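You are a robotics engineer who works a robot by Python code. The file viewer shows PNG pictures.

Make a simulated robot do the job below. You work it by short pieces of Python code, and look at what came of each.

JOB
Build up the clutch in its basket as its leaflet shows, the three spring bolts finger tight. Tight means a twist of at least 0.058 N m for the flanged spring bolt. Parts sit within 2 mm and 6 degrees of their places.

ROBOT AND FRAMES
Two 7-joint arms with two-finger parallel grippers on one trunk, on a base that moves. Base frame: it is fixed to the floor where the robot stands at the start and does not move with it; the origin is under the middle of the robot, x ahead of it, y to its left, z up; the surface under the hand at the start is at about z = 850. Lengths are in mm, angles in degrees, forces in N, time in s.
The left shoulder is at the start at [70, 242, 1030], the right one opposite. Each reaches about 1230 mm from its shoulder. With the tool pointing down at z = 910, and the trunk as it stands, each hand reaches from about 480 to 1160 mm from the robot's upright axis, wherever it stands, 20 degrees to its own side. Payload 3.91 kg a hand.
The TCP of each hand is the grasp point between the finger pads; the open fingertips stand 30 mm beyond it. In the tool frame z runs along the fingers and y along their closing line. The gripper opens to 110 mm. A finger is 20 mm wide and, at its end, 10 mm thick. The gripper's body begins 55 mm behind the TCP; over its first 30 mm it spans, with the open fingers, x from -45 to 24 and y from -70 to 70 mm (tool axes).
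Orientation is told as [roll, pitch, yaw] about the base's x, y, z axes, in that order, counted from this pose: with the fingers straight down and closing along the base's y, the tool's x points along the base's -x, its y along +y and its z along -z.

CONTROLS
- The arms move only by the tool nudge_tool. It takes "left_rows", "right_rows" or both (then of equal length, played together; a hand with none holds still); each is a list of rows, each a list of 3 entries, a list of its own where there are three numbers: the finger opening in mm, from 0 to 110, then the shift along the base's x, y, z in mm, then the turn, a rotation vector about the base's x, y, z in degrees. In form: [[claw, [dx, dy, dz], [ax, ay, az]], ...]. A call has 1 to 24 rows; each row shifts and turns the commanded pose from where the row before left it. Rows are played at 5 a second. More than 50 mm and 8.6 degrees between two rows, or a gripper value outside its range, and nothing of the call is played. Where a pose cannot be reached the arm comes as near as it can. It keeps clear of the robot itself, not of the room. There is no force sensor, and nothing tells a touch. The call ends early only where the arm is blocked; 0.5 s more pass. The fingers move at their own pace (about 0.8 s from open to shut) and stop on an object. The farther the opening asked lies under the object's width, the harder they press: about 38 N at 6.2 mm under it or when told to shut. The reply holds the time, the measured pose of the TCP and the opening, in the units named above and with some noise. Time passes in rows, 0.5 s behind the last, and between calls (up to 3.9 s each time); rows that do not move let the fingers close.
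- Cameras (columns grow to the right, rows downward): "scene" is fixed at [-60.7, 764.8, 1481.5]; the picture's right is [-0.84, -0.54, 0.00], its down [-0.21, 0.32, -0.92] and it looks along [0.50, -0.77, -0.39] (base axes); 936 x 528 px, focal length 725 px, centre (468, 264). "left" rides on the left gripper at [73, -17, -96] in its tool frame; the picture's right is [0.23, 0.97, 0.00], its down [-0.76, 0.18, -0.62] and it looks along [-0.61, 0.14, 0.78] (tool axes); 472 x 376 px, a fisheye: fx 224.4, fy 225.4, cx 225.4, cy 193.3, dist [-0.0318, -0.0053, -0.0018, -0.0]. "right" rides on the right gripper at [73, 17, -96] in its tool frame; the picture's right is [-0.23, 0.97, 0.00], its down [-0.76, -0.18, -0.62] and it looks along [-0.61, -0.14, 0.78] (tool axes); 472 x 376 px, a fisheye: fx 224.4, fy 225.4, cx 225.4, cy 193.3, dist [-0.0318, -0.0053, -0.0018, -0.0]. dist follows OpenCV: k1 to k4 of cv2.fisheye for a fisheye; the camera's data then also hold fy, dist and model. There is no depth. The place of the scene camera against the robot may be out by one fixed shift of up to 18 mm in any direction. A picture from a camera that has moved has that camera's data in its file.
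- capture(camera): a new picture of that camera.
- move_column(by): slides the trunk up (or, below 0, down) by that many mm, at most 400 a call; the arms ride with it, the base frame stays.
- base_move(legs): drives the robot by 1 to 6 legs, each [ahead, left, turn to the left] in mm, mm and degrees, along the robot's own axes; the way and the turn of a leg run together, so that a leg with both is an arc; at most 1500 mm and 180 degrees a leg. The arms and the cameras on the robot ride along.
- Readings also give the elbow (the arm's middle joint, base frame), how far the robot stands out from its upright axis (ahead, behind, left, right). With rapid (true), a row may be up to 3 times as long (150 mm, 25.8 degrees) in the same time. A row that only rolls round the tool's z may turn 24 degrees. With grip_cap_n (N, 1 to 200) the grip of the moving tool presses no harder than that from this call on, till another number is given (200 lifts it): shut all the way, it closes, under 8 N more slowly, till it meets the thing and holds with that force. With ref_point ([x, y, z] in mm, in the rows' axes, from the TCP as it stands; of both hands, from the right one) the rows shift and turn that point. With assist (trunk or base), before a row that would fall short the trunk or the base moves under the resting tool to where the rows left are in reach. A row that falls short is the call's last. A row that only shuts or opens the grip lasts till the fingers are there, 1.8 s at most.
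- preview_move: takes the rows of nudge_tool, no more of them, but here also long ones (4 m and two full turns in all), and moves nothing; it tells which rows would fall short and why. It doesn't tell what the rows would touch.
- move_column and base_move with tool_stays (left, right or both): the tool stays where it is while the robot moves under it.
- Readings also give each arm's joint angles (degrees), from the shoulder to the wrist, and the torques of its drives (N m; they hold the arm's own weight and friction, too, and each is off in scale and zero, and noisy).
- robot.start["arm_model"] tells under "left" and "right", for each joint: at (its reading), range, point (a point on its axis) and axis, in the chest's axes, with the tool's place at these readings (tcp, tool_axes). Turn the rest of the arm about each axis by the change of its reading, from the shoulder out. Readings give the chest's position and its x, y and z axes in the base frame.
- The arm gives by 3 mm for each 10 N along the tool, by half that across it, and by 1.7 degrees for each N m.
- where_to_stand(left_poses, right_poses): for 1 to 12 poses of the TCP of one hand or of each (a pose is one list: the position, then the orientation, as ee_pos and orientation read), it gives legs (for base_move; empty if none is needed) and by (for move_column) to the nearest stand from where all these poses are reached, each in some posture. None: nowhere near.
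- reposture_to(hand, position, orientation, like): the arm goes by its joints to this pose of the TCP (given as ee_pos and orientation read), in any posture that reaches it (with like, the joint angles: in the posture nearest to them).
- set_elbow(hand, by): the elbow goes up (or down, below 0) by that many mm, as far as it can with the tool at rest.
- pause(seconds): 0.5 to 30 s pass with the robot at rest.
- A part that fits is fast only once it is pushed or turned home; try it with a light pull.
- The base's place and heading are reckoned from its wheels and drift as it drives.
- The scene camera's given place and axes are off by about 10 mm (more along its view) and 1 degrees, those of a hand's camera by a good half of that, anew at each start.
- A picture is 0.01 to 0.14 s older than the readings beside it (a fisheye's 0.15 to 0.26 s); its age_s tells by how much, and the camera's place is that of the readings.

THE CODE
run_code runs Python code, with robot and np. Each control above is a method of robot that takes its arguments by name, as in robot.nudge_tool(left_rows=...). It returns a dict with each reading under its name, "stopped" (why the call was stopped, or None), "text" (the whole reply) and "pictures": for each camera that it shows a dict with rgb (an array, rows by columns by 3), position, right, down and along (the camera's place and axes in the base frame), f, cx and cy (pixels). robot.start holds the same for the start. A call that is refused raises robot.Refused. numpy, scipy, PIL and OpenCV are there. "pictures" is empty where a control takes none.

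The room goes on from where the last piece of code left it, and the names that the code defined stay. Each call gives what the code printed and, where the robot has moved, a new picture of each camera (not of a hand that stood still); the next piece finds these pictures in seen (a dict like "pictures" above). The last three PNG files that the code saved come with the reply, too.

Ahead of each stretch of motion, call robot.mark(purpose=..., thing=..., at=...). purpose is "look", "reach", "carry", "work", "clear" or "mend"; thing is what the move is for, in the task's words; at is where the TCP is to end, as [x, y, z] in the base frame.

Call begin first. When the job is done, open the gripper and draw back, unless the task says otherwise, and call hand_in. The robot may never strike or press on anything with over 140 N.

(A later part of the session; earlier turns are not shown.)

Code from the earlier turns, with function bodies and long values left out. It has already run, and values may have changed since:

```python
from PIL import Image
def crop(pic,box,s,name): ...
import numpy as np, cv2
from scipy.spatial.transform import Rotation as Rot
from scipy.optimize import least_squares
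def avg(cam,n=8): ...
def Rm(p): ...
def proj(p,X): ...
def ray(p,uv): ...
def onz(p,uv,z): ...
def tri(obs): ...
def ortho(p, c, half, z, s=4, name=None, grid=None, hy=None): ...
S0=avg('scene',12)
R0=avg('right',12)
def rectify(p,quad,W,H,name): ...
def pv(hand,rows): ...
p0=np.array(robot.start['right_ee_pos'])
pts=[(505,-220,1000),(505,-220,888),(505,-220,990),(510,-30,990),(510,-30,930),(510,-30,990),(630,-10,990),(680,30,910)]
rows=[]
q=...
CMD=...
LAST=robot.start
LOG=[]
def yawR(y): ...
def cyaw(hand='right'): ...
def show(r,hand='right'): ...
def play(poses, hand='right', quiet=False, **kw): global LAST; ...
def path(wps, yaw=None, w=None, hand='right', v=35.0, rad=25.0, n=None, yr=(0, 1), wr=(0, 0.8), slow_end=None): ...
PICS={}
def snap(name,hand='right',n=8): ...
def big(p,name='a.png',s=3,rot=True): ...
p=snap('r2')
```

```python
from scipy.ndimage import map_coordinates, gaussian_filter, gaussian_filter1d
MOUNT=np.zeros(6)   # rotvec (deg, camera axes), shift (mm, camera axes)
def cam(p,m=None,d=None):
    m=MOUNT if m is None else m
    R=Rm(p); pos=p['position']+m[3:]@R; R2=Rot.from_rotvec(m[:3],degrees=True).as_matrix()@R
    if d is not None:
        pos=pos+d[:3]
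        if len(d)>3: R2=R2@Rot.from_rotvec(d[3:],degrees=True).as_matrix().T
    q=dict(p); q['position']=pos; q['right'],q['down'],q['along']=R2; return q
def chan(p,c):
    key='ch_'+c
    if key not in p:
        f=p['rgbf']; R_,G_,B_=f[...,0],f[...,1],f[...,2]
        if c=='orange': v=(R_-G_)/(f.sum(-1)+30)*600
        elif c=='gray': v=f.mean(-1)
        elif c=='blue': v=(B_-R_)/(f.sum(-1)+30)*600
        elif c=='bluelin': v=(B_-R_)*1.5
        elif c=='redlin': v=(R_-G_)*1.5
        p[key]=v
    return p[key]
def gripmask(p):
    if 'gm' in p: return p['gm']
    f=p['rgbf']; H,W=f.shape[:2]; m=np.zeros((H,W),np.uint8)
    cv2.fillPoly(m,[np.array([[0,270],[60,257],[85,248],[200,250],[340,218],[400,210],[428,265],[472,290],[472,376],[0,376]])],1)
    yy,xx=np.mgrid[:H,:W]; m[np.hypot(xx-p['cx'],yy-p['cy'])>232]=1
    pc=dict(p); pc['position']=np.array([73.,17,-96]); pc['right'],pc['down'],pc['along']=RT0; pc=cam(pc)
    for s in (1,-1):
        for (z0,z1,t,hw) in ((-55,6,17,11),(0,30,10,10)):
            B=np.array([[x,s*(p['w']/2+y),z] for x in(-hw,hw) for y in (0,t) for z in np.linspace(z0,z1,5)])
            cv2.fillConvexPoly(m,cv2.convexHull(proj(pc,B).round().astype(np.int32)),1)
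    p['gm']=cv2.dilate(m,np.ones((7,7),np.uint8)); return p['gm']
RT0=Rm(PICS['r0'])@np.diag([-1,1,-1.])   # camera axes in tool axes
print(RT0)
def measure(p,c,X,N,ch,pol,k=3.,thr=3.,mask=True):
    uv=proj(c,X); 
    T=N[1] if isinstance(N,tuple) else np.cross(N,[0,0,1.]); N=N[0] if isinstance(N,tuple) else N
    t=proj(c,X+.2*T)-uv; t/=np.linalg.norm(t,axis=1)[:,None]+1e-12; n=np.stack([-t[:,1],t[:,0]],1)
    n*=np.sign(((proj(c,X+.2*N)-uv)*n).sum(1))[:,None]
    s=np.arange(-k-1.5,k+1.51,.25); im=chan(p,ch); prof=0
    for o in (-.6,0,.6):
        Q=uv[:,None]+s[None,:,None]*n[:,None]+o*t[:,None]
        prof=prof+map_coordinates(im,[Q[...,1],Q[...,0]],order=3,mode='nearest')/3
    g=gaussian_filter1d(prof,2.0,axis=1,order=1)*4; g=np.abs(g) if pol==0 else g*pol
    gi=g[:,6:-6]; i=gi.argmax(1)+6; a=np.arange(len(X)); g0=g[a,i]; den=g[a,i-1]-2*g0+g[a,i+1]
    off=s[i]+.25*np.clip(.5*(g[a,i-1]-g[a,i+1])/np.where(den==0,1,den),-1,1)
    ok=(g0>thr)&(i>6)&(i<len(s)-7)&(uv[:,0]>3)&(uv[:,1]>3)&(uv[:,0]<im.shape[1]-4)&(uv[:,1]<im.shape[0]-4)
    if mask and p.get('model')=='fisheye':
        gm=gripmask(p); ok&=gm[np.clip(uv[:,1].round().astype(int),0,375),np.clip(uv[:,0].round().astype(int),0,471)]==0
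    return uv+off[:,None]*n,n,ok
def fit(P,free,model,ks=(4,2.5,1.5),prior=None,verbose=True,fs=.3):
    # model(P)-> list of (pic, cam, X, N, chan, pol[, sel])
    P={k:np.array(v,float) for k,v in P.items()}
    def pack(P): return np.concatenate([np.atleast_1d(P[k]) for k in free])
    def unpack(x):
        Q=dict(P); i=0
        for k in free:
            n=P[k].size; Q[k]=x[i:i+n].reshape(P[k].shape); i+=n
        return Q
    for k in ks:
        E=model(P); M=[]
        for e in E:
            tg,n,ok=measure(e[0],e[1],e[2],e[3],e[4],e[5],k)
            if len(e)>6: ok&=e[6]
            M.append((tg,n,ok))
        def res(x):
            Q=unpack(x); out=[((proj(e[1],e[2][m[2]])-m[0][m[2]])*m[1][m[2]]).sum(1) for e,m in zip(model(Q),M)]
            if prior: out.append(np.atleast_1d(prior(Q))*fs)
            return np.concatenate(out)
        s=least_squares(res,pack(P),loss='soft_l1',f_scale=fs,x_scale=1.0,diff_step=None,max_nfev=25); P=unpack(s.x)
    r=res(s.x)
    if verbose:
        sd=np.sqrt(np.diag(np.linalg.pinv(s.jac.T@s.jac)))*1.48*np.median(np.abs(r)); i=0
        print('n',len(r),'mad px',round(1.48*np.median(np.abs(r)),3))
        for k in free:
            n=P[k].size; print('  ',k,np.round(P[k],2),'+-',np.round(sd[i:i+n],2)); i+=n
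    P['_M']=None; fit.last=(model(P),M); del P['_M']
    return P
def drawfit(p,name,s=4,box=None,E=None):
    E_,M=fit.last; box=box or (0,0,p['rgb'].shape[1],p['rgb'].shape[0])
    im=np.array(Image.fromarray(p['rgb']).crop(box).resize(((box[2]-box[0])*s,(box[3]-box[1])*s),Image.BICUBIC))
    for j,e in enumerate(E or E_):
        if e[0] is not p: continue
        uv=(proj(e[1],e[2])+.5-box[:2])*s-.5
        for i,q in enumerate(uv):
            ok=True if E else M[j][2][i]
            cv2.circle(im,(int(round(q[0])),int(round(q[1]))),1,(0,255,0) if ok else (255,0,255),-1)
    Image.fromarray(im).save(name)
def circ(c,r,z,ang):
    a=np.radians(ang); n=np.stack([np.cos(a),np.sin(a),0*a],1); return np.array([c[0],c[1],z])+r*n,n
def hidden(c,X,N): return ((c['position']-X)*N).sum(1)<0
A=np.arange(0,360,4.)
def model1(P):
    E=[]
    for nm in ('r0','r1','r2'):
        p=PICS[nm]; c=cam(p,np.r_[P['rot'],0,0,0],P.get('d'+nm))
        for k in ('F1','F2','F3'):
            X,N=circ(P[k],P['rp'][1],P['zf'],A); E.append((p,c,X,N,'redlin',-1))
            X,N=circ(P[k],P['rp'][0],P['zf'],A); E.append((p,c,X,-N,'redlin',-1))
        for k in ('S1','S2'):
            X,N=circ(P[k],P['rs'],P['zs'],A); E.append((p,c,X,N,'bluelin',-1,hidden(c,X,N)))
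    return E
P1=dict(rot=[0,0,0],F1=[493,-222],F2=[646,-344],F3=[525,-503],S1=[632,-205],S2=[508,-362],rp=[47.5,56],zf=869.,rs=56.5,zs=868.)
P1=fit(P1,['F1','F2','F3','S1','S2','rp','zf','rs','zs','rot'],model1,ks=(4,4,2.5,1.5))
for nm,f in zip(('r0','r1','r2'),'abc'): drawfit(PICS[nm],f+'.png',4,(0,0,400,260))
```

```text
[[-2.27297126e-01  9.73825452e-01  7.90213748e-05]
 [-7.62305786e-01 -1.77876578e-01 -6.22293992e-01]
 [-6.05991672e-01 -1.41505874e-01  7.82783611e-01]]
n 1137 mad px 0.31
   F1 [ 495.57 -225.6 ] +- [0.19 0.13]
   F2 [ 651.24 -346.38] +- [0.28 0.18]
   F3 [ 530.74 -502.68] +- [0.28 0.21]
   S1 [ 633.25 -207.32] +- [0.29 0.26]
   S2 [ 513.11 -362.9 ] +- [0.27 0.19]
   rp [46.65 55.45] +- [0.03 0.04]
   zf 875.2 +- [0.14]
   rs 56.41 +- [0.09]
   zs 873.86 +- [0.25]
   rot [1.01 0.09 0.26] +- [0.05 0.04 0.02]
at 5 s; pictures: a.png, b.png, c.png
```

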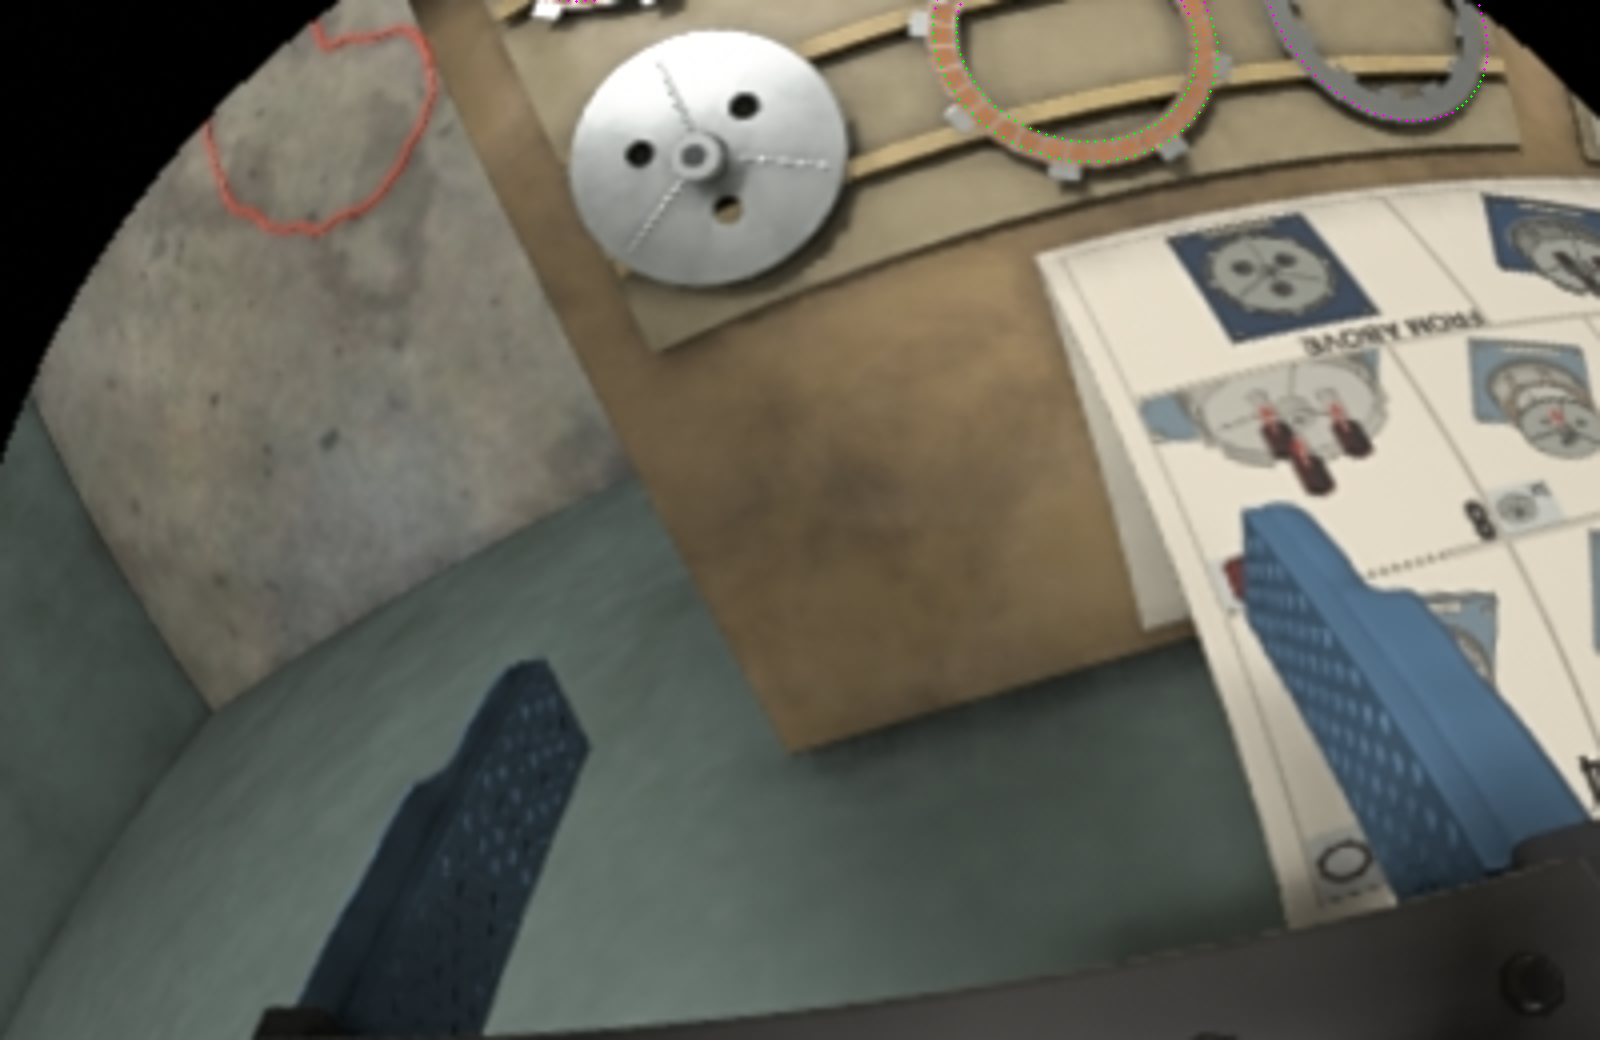

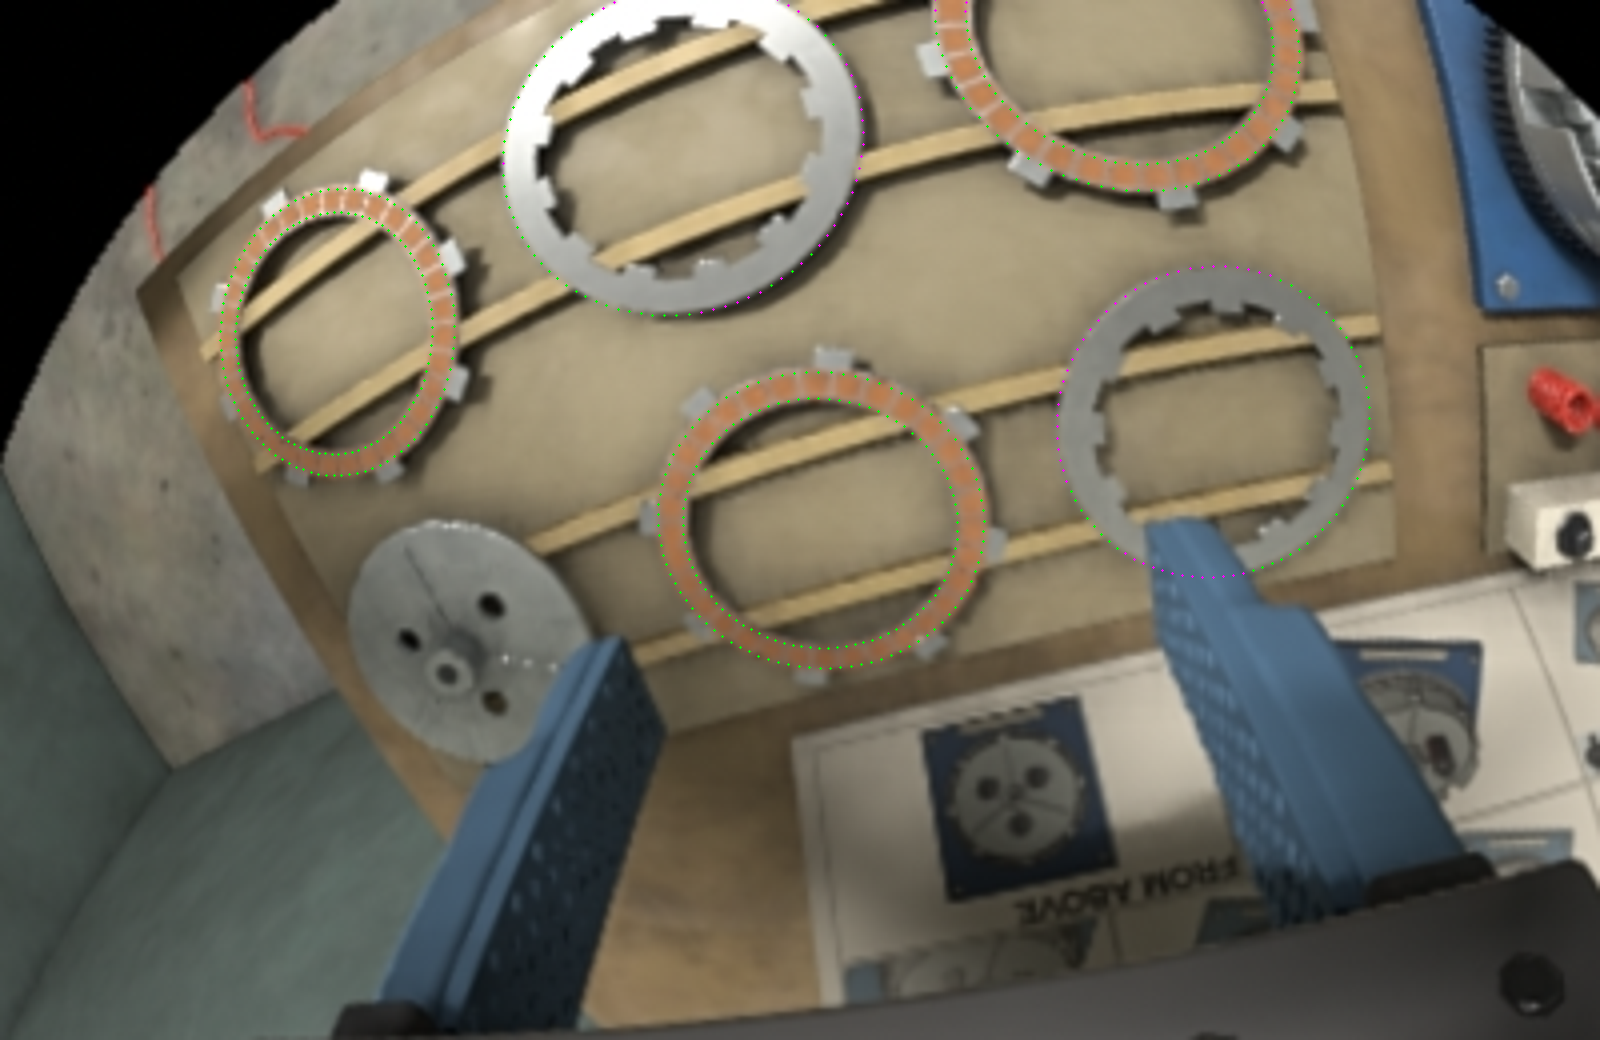

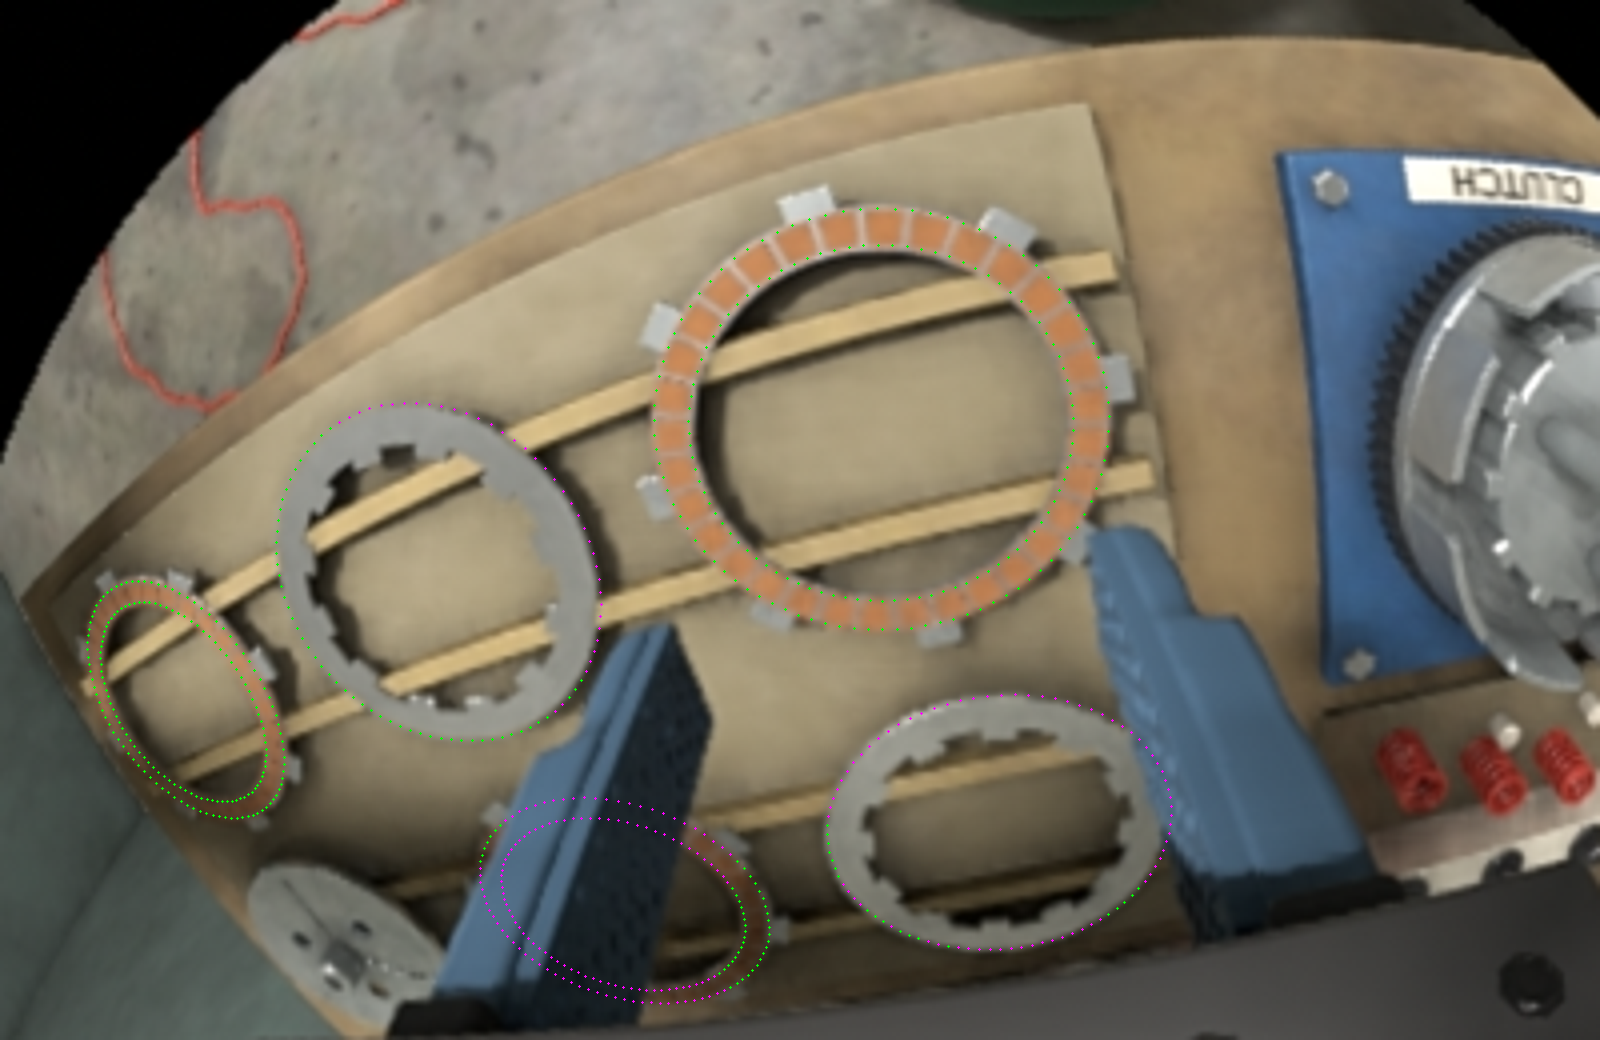

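```python
def model1(P):
    E=[]
    for nm in ('r0','r1','r2'):
        p=PICS[nm]; c=cam(p,np.r_[P['rot'],0,0,0],P.get('d'+nm))
        if 'K' in P:
            c['f']=c['f']*(1+P['K'][0]/100); c['fy']=c['fy']*(1+P['K'][0]/100); c['cx']=c['cx']+P['K'][1]; c['cy']=c['cy']+P['K'][2]
        for k in ('F1','F2','F3'):
            X,N=circ(P[k],P['rp'][1],P['zf'],A); E.append((p,c,X,N,'redlin',-1))
            X,N=circ(P[k],P['rp'][0],P['zf'],A); E.append((p,c,X,-N,'redlin',-1))
        for k in ('S1','S2'):
            X,N=circ(P[k],P['rs'],P['zs'],A); E.append((p,c,X,N,'bluelin',-1,hidden(c,X,N)))
    return E
base=['F1','F2','F3','S1','S2','rp','zf','rs','zs','rot']
Pa=fit(dict(P1,K=[0,0,0]),base+['K'],model1,ks=(1.5,1.5))
Pb=fit(dict(P1,dr0=np.zeros(6),dr1=np.zeros(6),dr2=np.zeros(6)),base+['dr0','dr1','dr2'],model1,ks=(1.5,1.5),prior=lambda Q:np.concatenate([Q[k]/np.array([.6,.6,.6,.1,.1,.1]) for k in('dr0','dr1','dr2')]))
def toolcam(p,m=None):
    pc=dict(p); pc['position']=np.array([73.,17,-96]); pc['right'],pc['down'],pc['along']=RT0; return cam(pc,m)
for nm,f in zip(('r0','r1','r2'),'abc'):
    p=PICS[nm]; c=toolcam(p,np.r_[P1['rot'],0,0,0]); w=p['w']/2
    X=[]
    for s in (1,-1):
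        X+= [[x,s*w,30] for x in np.linspace(-10,10,11)]+[[10,s*(w+y),30] for y in np.linspace(0,10,6)]+[[x,s*w,z] for x in(-10,10) for z in np.linspace(-30,30,20)]+[[10,s*(w+10),z] for z in np.linspace(10,30,8)]
    drawfit(p,f+'.png',6,(100,110,360,250),E=[(p,c,np.array(X))])
```

```text
n 1135 mad px 0.301
   F1 [ 494.55 -226.56] +- [0.24 0.24]
   F2 [ 649.81 -347.58] +- [0.32 0.32]
   F3 [ 528.41 -502.58] +- [0.41 0.34]
   S1 [ 631.31 -209.3 ] +- [0.35 0.42]
   S2 [ 511.59 -363.22] +- [0.32 0.3 ]
   rp [46.56 55.35] +- [0.04 0.04]
   zf 874.95 +- [0.37]
   rs 56.31 +- [0.09]
   zs 873.73 +- [0.38]
   rot [1.9  1.18 0.38] +- [0.11 0.14 0.03]
   K [ 0.13 -3.11  4.34] +- [0.12 0.48 0.49]
n 1157 mad px 0.162
   F1 [ 494.89 -225.4 ] +- [0.35 0.43]
   F2 [ 650.35 -347.29] +- [0.41 0.4 ]
   F3 [ 529.17 -503.71] +- [0.55 0.51]
   S1 [ 633.61 -208.36] +- [0.43 0.46]
   S2 [ 512.19 -363.96] +- [0.36 0.39]
   rp [46.84 55.63] +- [0.09 0.11]
   zf 874.49 +- [0.67]
   rs 56.59 +- [0.12]
   zs 872.52 +- [0.69]
   rot [0.81 0.19 0.1 ] +- [0.05 0.1  0.1 ]
   dr0 [-0.06  0.14 -0.15 -0.01  0.02  0.31] +- [0.32 0.33 0.3  0.05 0.05 0.12]
   dr1 [ 0.54 -1.31 -0.43  0.02 -0.01 -0.12] +- [0.3  0.37 0.32 0.04 0.04 0.05]
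   dr2 [-0.41  0.57  0.88 -0.   -0.01 -0.02] +- [0.39 0.5  0.37 0.04 0.04 0.05]
at 5 s; pictures: a.png, b.png, c.png
```

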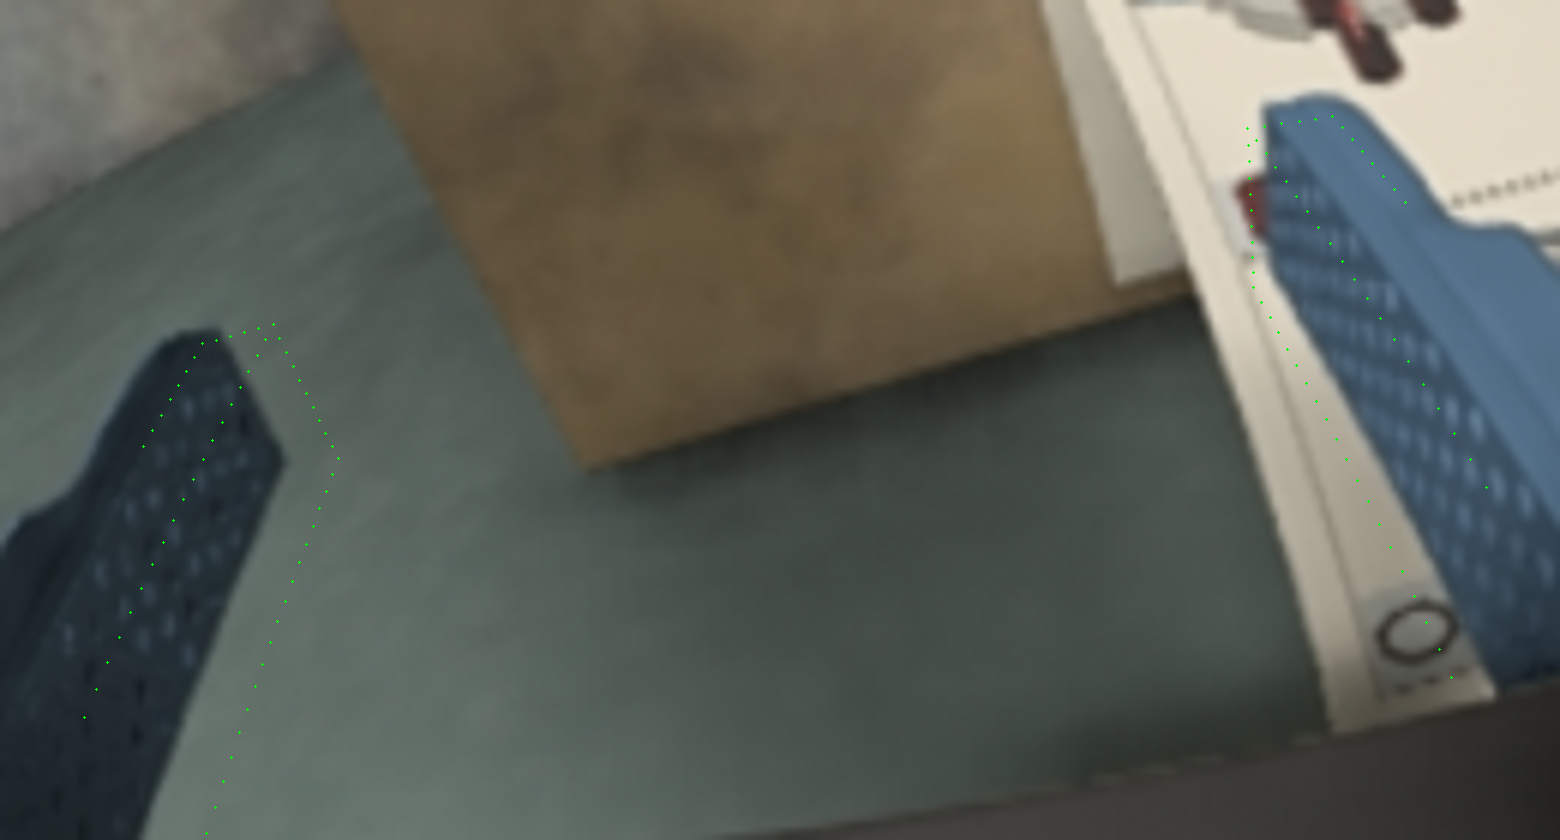

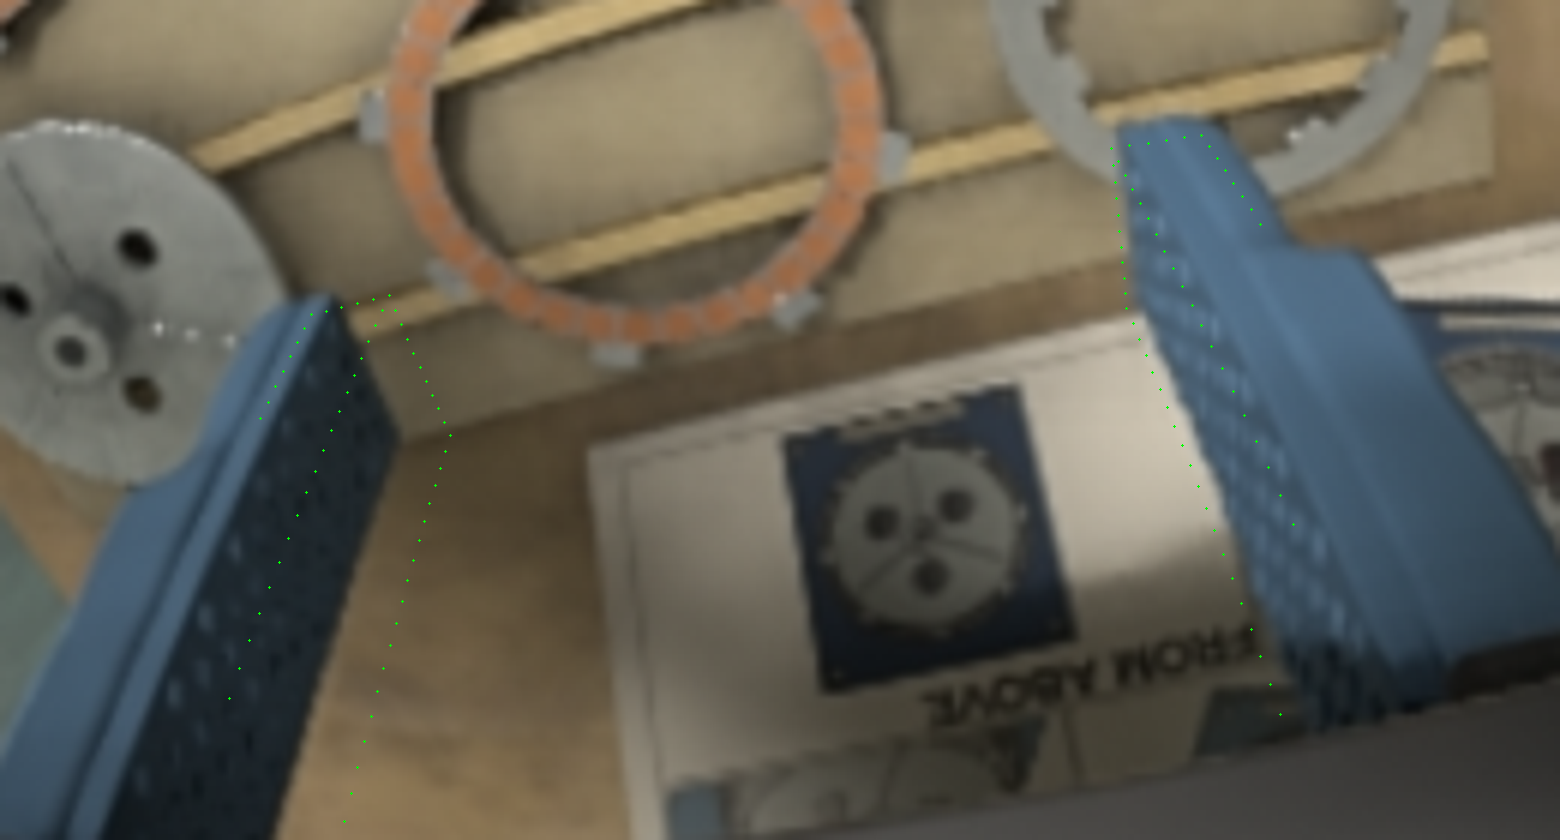

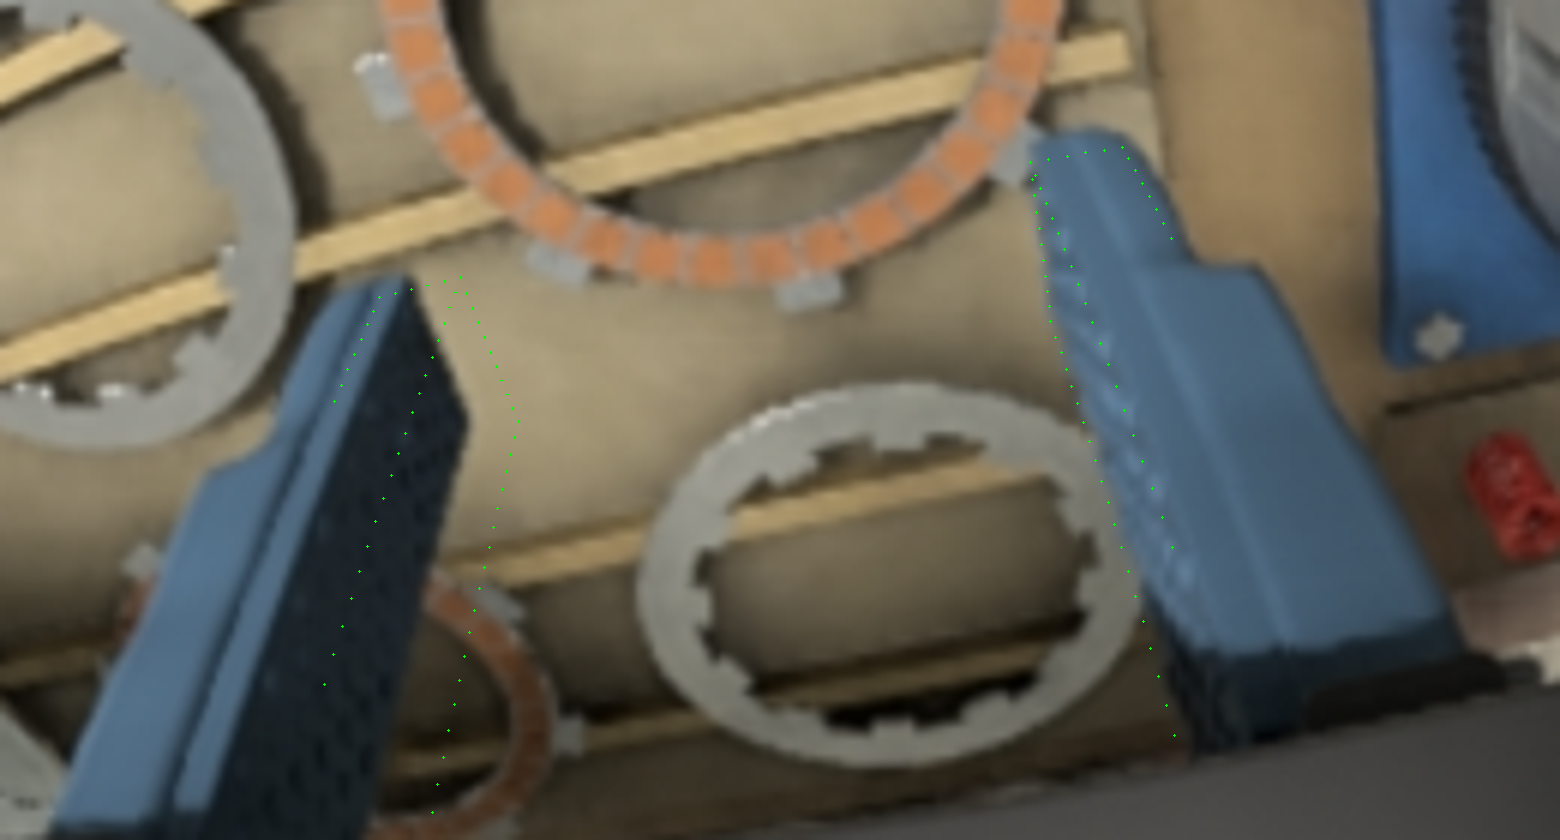

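```python
def px(q,s=6,o=(100,110)): return (np.array(q,float)+.5)/s-.5+o
obs=[('r0',-1,1,(218,328)),('r0',-1,-1,(287,461)),('r0',1,1,(1264,105)),('r0',1,-1,(1270,268)),('r1',-1,1,(330,294)),('r1',-1,-1,(403,440)),('r1',1,1,(1116,127)),('r1',1,-1,(1133,295)),('r2',-1,1,(405,274)),('r2',-1,-1,(469,424)),('r2',1,1,(1030,140))]
def f(x):
    return np.concatenate([proj(toolcam(PICS[n],np.r_[Pb['rot'],x[:3]]),[a*x[3],s*(PICS[n]['w']+x[4])/2,30])-px(q) for n,s,a,q in obs])
s=least_squares(f,[0,0,0,10,0]); print(s.x,np.round(s.fun,1))
def fingerE(p,m,P,w=None):
    c=toolcam(p,m); w=(p['w'] if w is None else w)/2+P['w0']/2; hw=P['hw']; E=[]
    for s in (1,-1):
        X=np.array([[x,s*w,30.] for x in np.linspace(-8,8,12)]); N=np.tile([0,0,1.],(12,1)); T=np.tile([1.,0,0],(12,1)); E.append((p,c,X,(N,T),'blue',-1))
        X=np.array([[-hw,s*w,z] for z in np.linspace(-25,27,30)]); N=np.tile([-1.,0,0],(30,1)); T=np.tile([0,0,1.],(30,1)); E.append((p,c,X,(N,T),'blue',-1))
        X=np.array([[hw,s*(w+y),30.] for y in np.linspace(1.,3,4)]); N=np.tile([0,0,1.],(4,1)); T=np.tile([0,1.,0],(4,1)); E.append((p,c,X,(N,T),'blue',-1))
    return E
_measure=measure
def measure(p,c,X,N,ch,pol,k=3.,thr=3.,mask=True):
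    if ch=='blue': return _measure(p,c,X,N,'bluelin',pol,k,1.5,False)
    return _measure(p,c,X,N,ch,pol,k,thr,mask)
def model2(P):
    E=[]; m=np.r_[P['rot'],P['sh']]
    for nm in ('r0','r1','r2'):
        p=PICS[nm]; c=cam(p,m,P['d'+nm])
        for k in ('F1','F2','F3'):
            X,N=circ(P[k],P['rp'][1],P['zf'],A); E.append((p,c,X,N,'redlin',-1))
            X,N=circ(P[k],P['rp'][0],P['zf'],A); E.append((p,c,X,-N,'redlin',-1))
        for k in ('S1','S2'):
            X,N=circ(P[k],P['rs'],P['zs'],A); E.append((p,c,X,N,'bluelin',-1,hidden(c,X,N)))
        E+=fingerE(p,m,P,p['w']+P['dw'][int(nm[1])])
    return E
dsh=s.x[:3]@Rm(PICS['r2']); print(dsh)
P2=dict(Pb,sh=s.x[:3],hw=s.x[3],w0=s.x[4],dw=np.zeros(3))
for k in ('F1','F2','F3','S1','S2'): P2[k]=P2[k]+dsh[:2]
P2['zf']=P2['zf']+dsh[2];P2['zs']=P2['zs']+dsh[2]
SD=np.array([.6,.6,.6,.1,.1,.1])
P2=fit(P2,base+['sh','hw','w0','dw','dr0','dr1','dr2'],model2,ks=(2,1.5),prior=lambda Q:np.concatenate([Q[k]/SD for k in('dr0','dr1','dr2')]+[Q['dw']/.2]))
MOUNT=np.r_[P2['rot'],P2['sh']]; print(toolcam(PICS['r2'])['position'])
for nm,f in zip(('r0','r1','r2'),'abc'): drawfit(PICS[nm],f+'.png',6,(100,110,360,250))
```

```text
[2.94471652 0.22259182 8.7737316  9.7910504  2.41905185] [-0.5 -0.5 -0.3  0.2 -0.3  0.1 -0.2  0.8  0.5 -0.2 -0.6 -0.5  0.3  0.1
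  0.2  0.1  0.3 -0.   0.1 -0.3  0.2  0.3]
[ 6.01247745  2.11926309 -6.71253362]
n 1436 mad px 0.175
   F1 [ 502.35 -223.44] +- [0.41 0.5 ]
   F2 [ 658.13 -345.64] +- [0.49 0.39]
   F3 [ 536.61 -502.28] +- [0.45 0.52]
   S1 [ 641.42 -206.38] +- [0.49 0.51]
   S2 [ 519.65 -362.24] +- [0.42 0.41]
   rp [46.94 55.75] +- [0.1  0.12]
   zf 865.19 +- [0.86]
   rs 56.71 +- [0.13]
   zs 863.24 +- [0.88]
   rot [0.95 0.11 0.  ] +- [0.05 0.04 0.02]
   sh [ 2.72 -0.19 11.03] +- [0.09 0.13 0.49]
   hw 9.59 +- [0.04]
   w0 0.78 +- [0.32]
   dw [-0.04  0.1  -0.06] +- [0.11 0.08 0.11]
   dr0 [-0.18  0.05 -0.09 -0.02  0.05  0.38] +- [0.35 0.33 0.31 0.05 0.06 0.13]
   dr1 [ 0.73 -1.09 -0.45 -0.07  0.11 -0.11] +- [0.35 0.42 0.32 0.03 0.05 0.05]
   dr2 [-0.33  0.78  0.68 -0.09  0.1  -0.  ] +- [0.37 0.52 0.37 0.03 0.05 0.05]
[ 65.84281642  18.12490989 -87.25004103]
at 5 s; pictures: a.png, b.png, c.png
```

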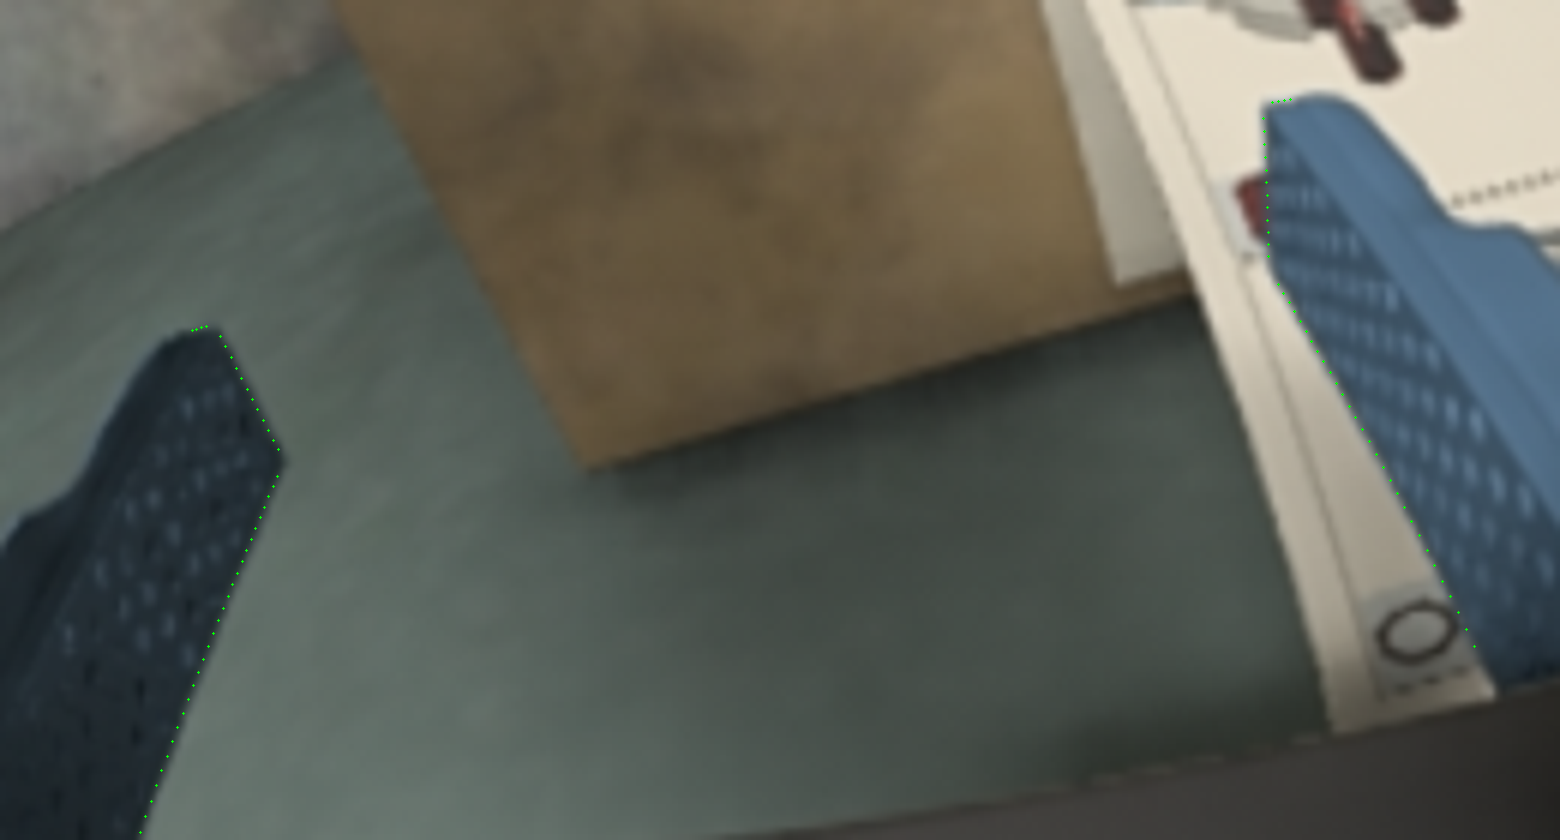

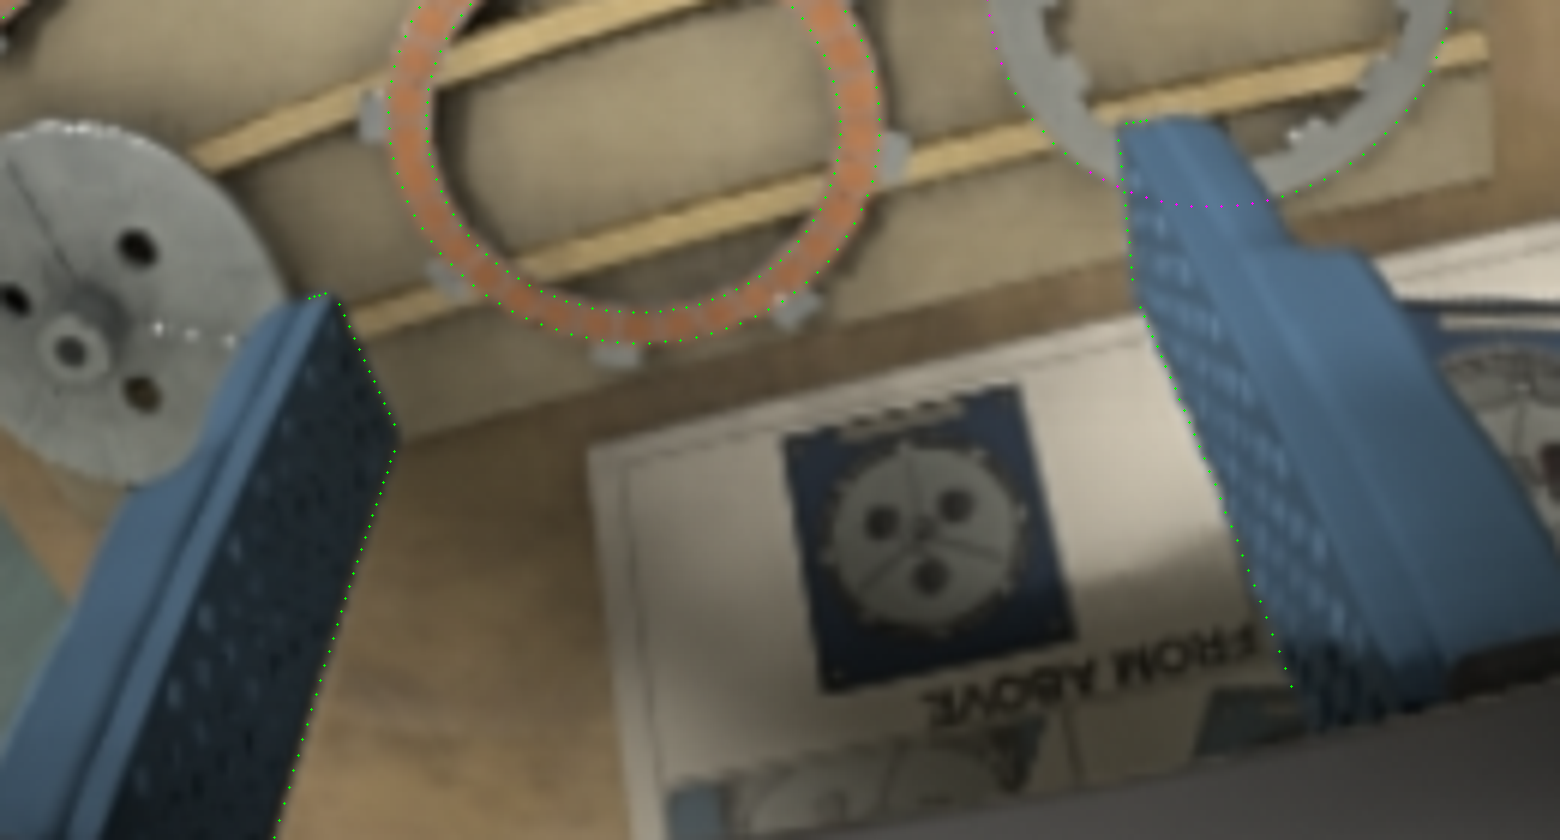

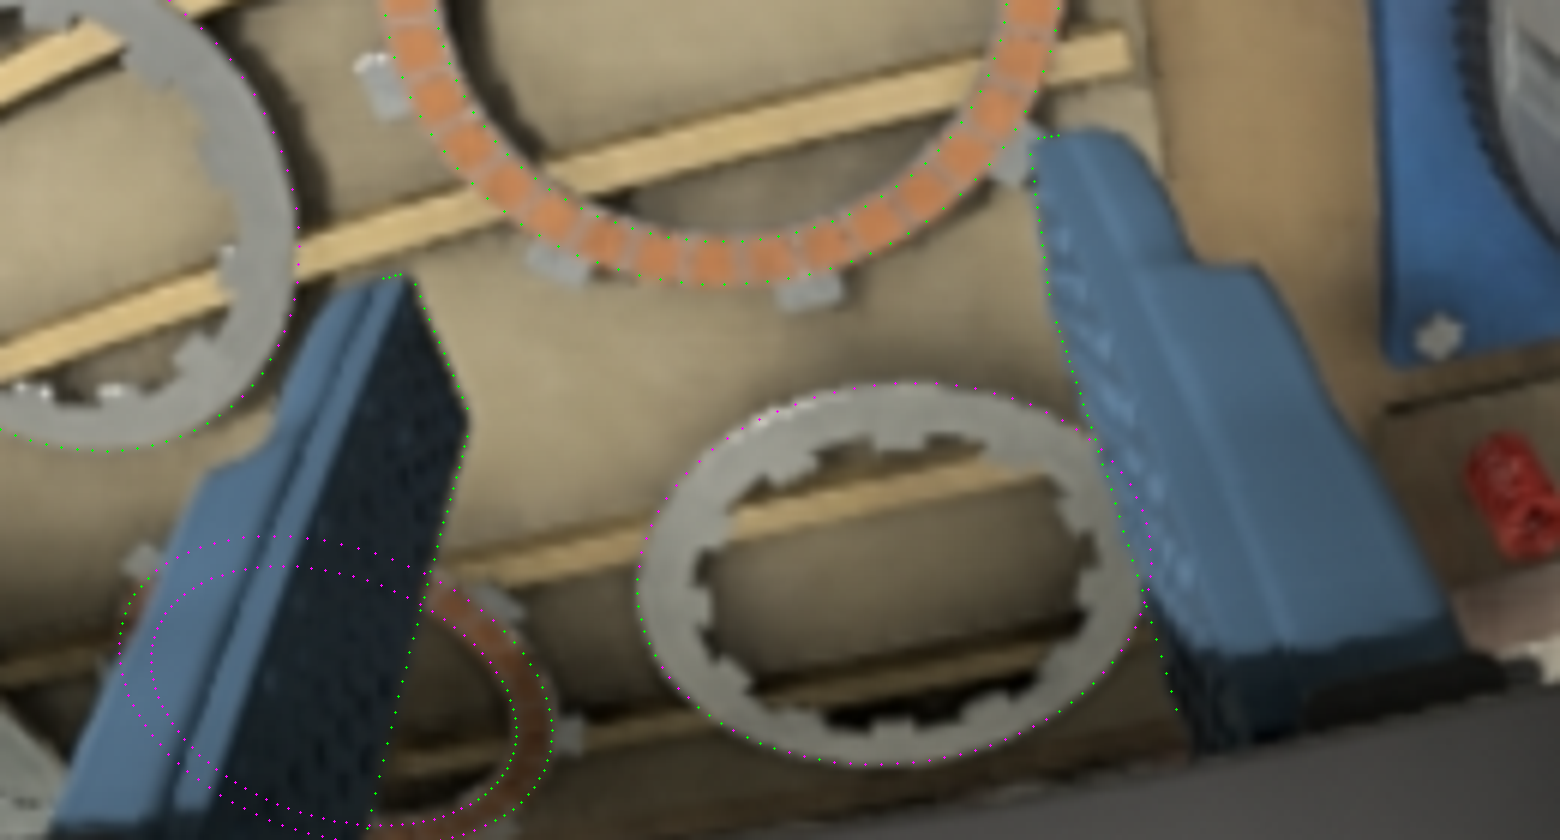

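```python
C2=cam(PICS['r2'],MOUNT,P2['dr2']); C1=cam(PICS['r1'],MOUNT,P2['dr1'])
crop(PICS['r2'],(315,30,455,185),8,'a.png')
crop(S0,(395,322,500,412),12,'b.png')
ortho(C2,(505,-30),85,895,s=7,name='c.png',grid=20)
```

```text
at 5 s; pictures: a.png, b.png, c.png
```

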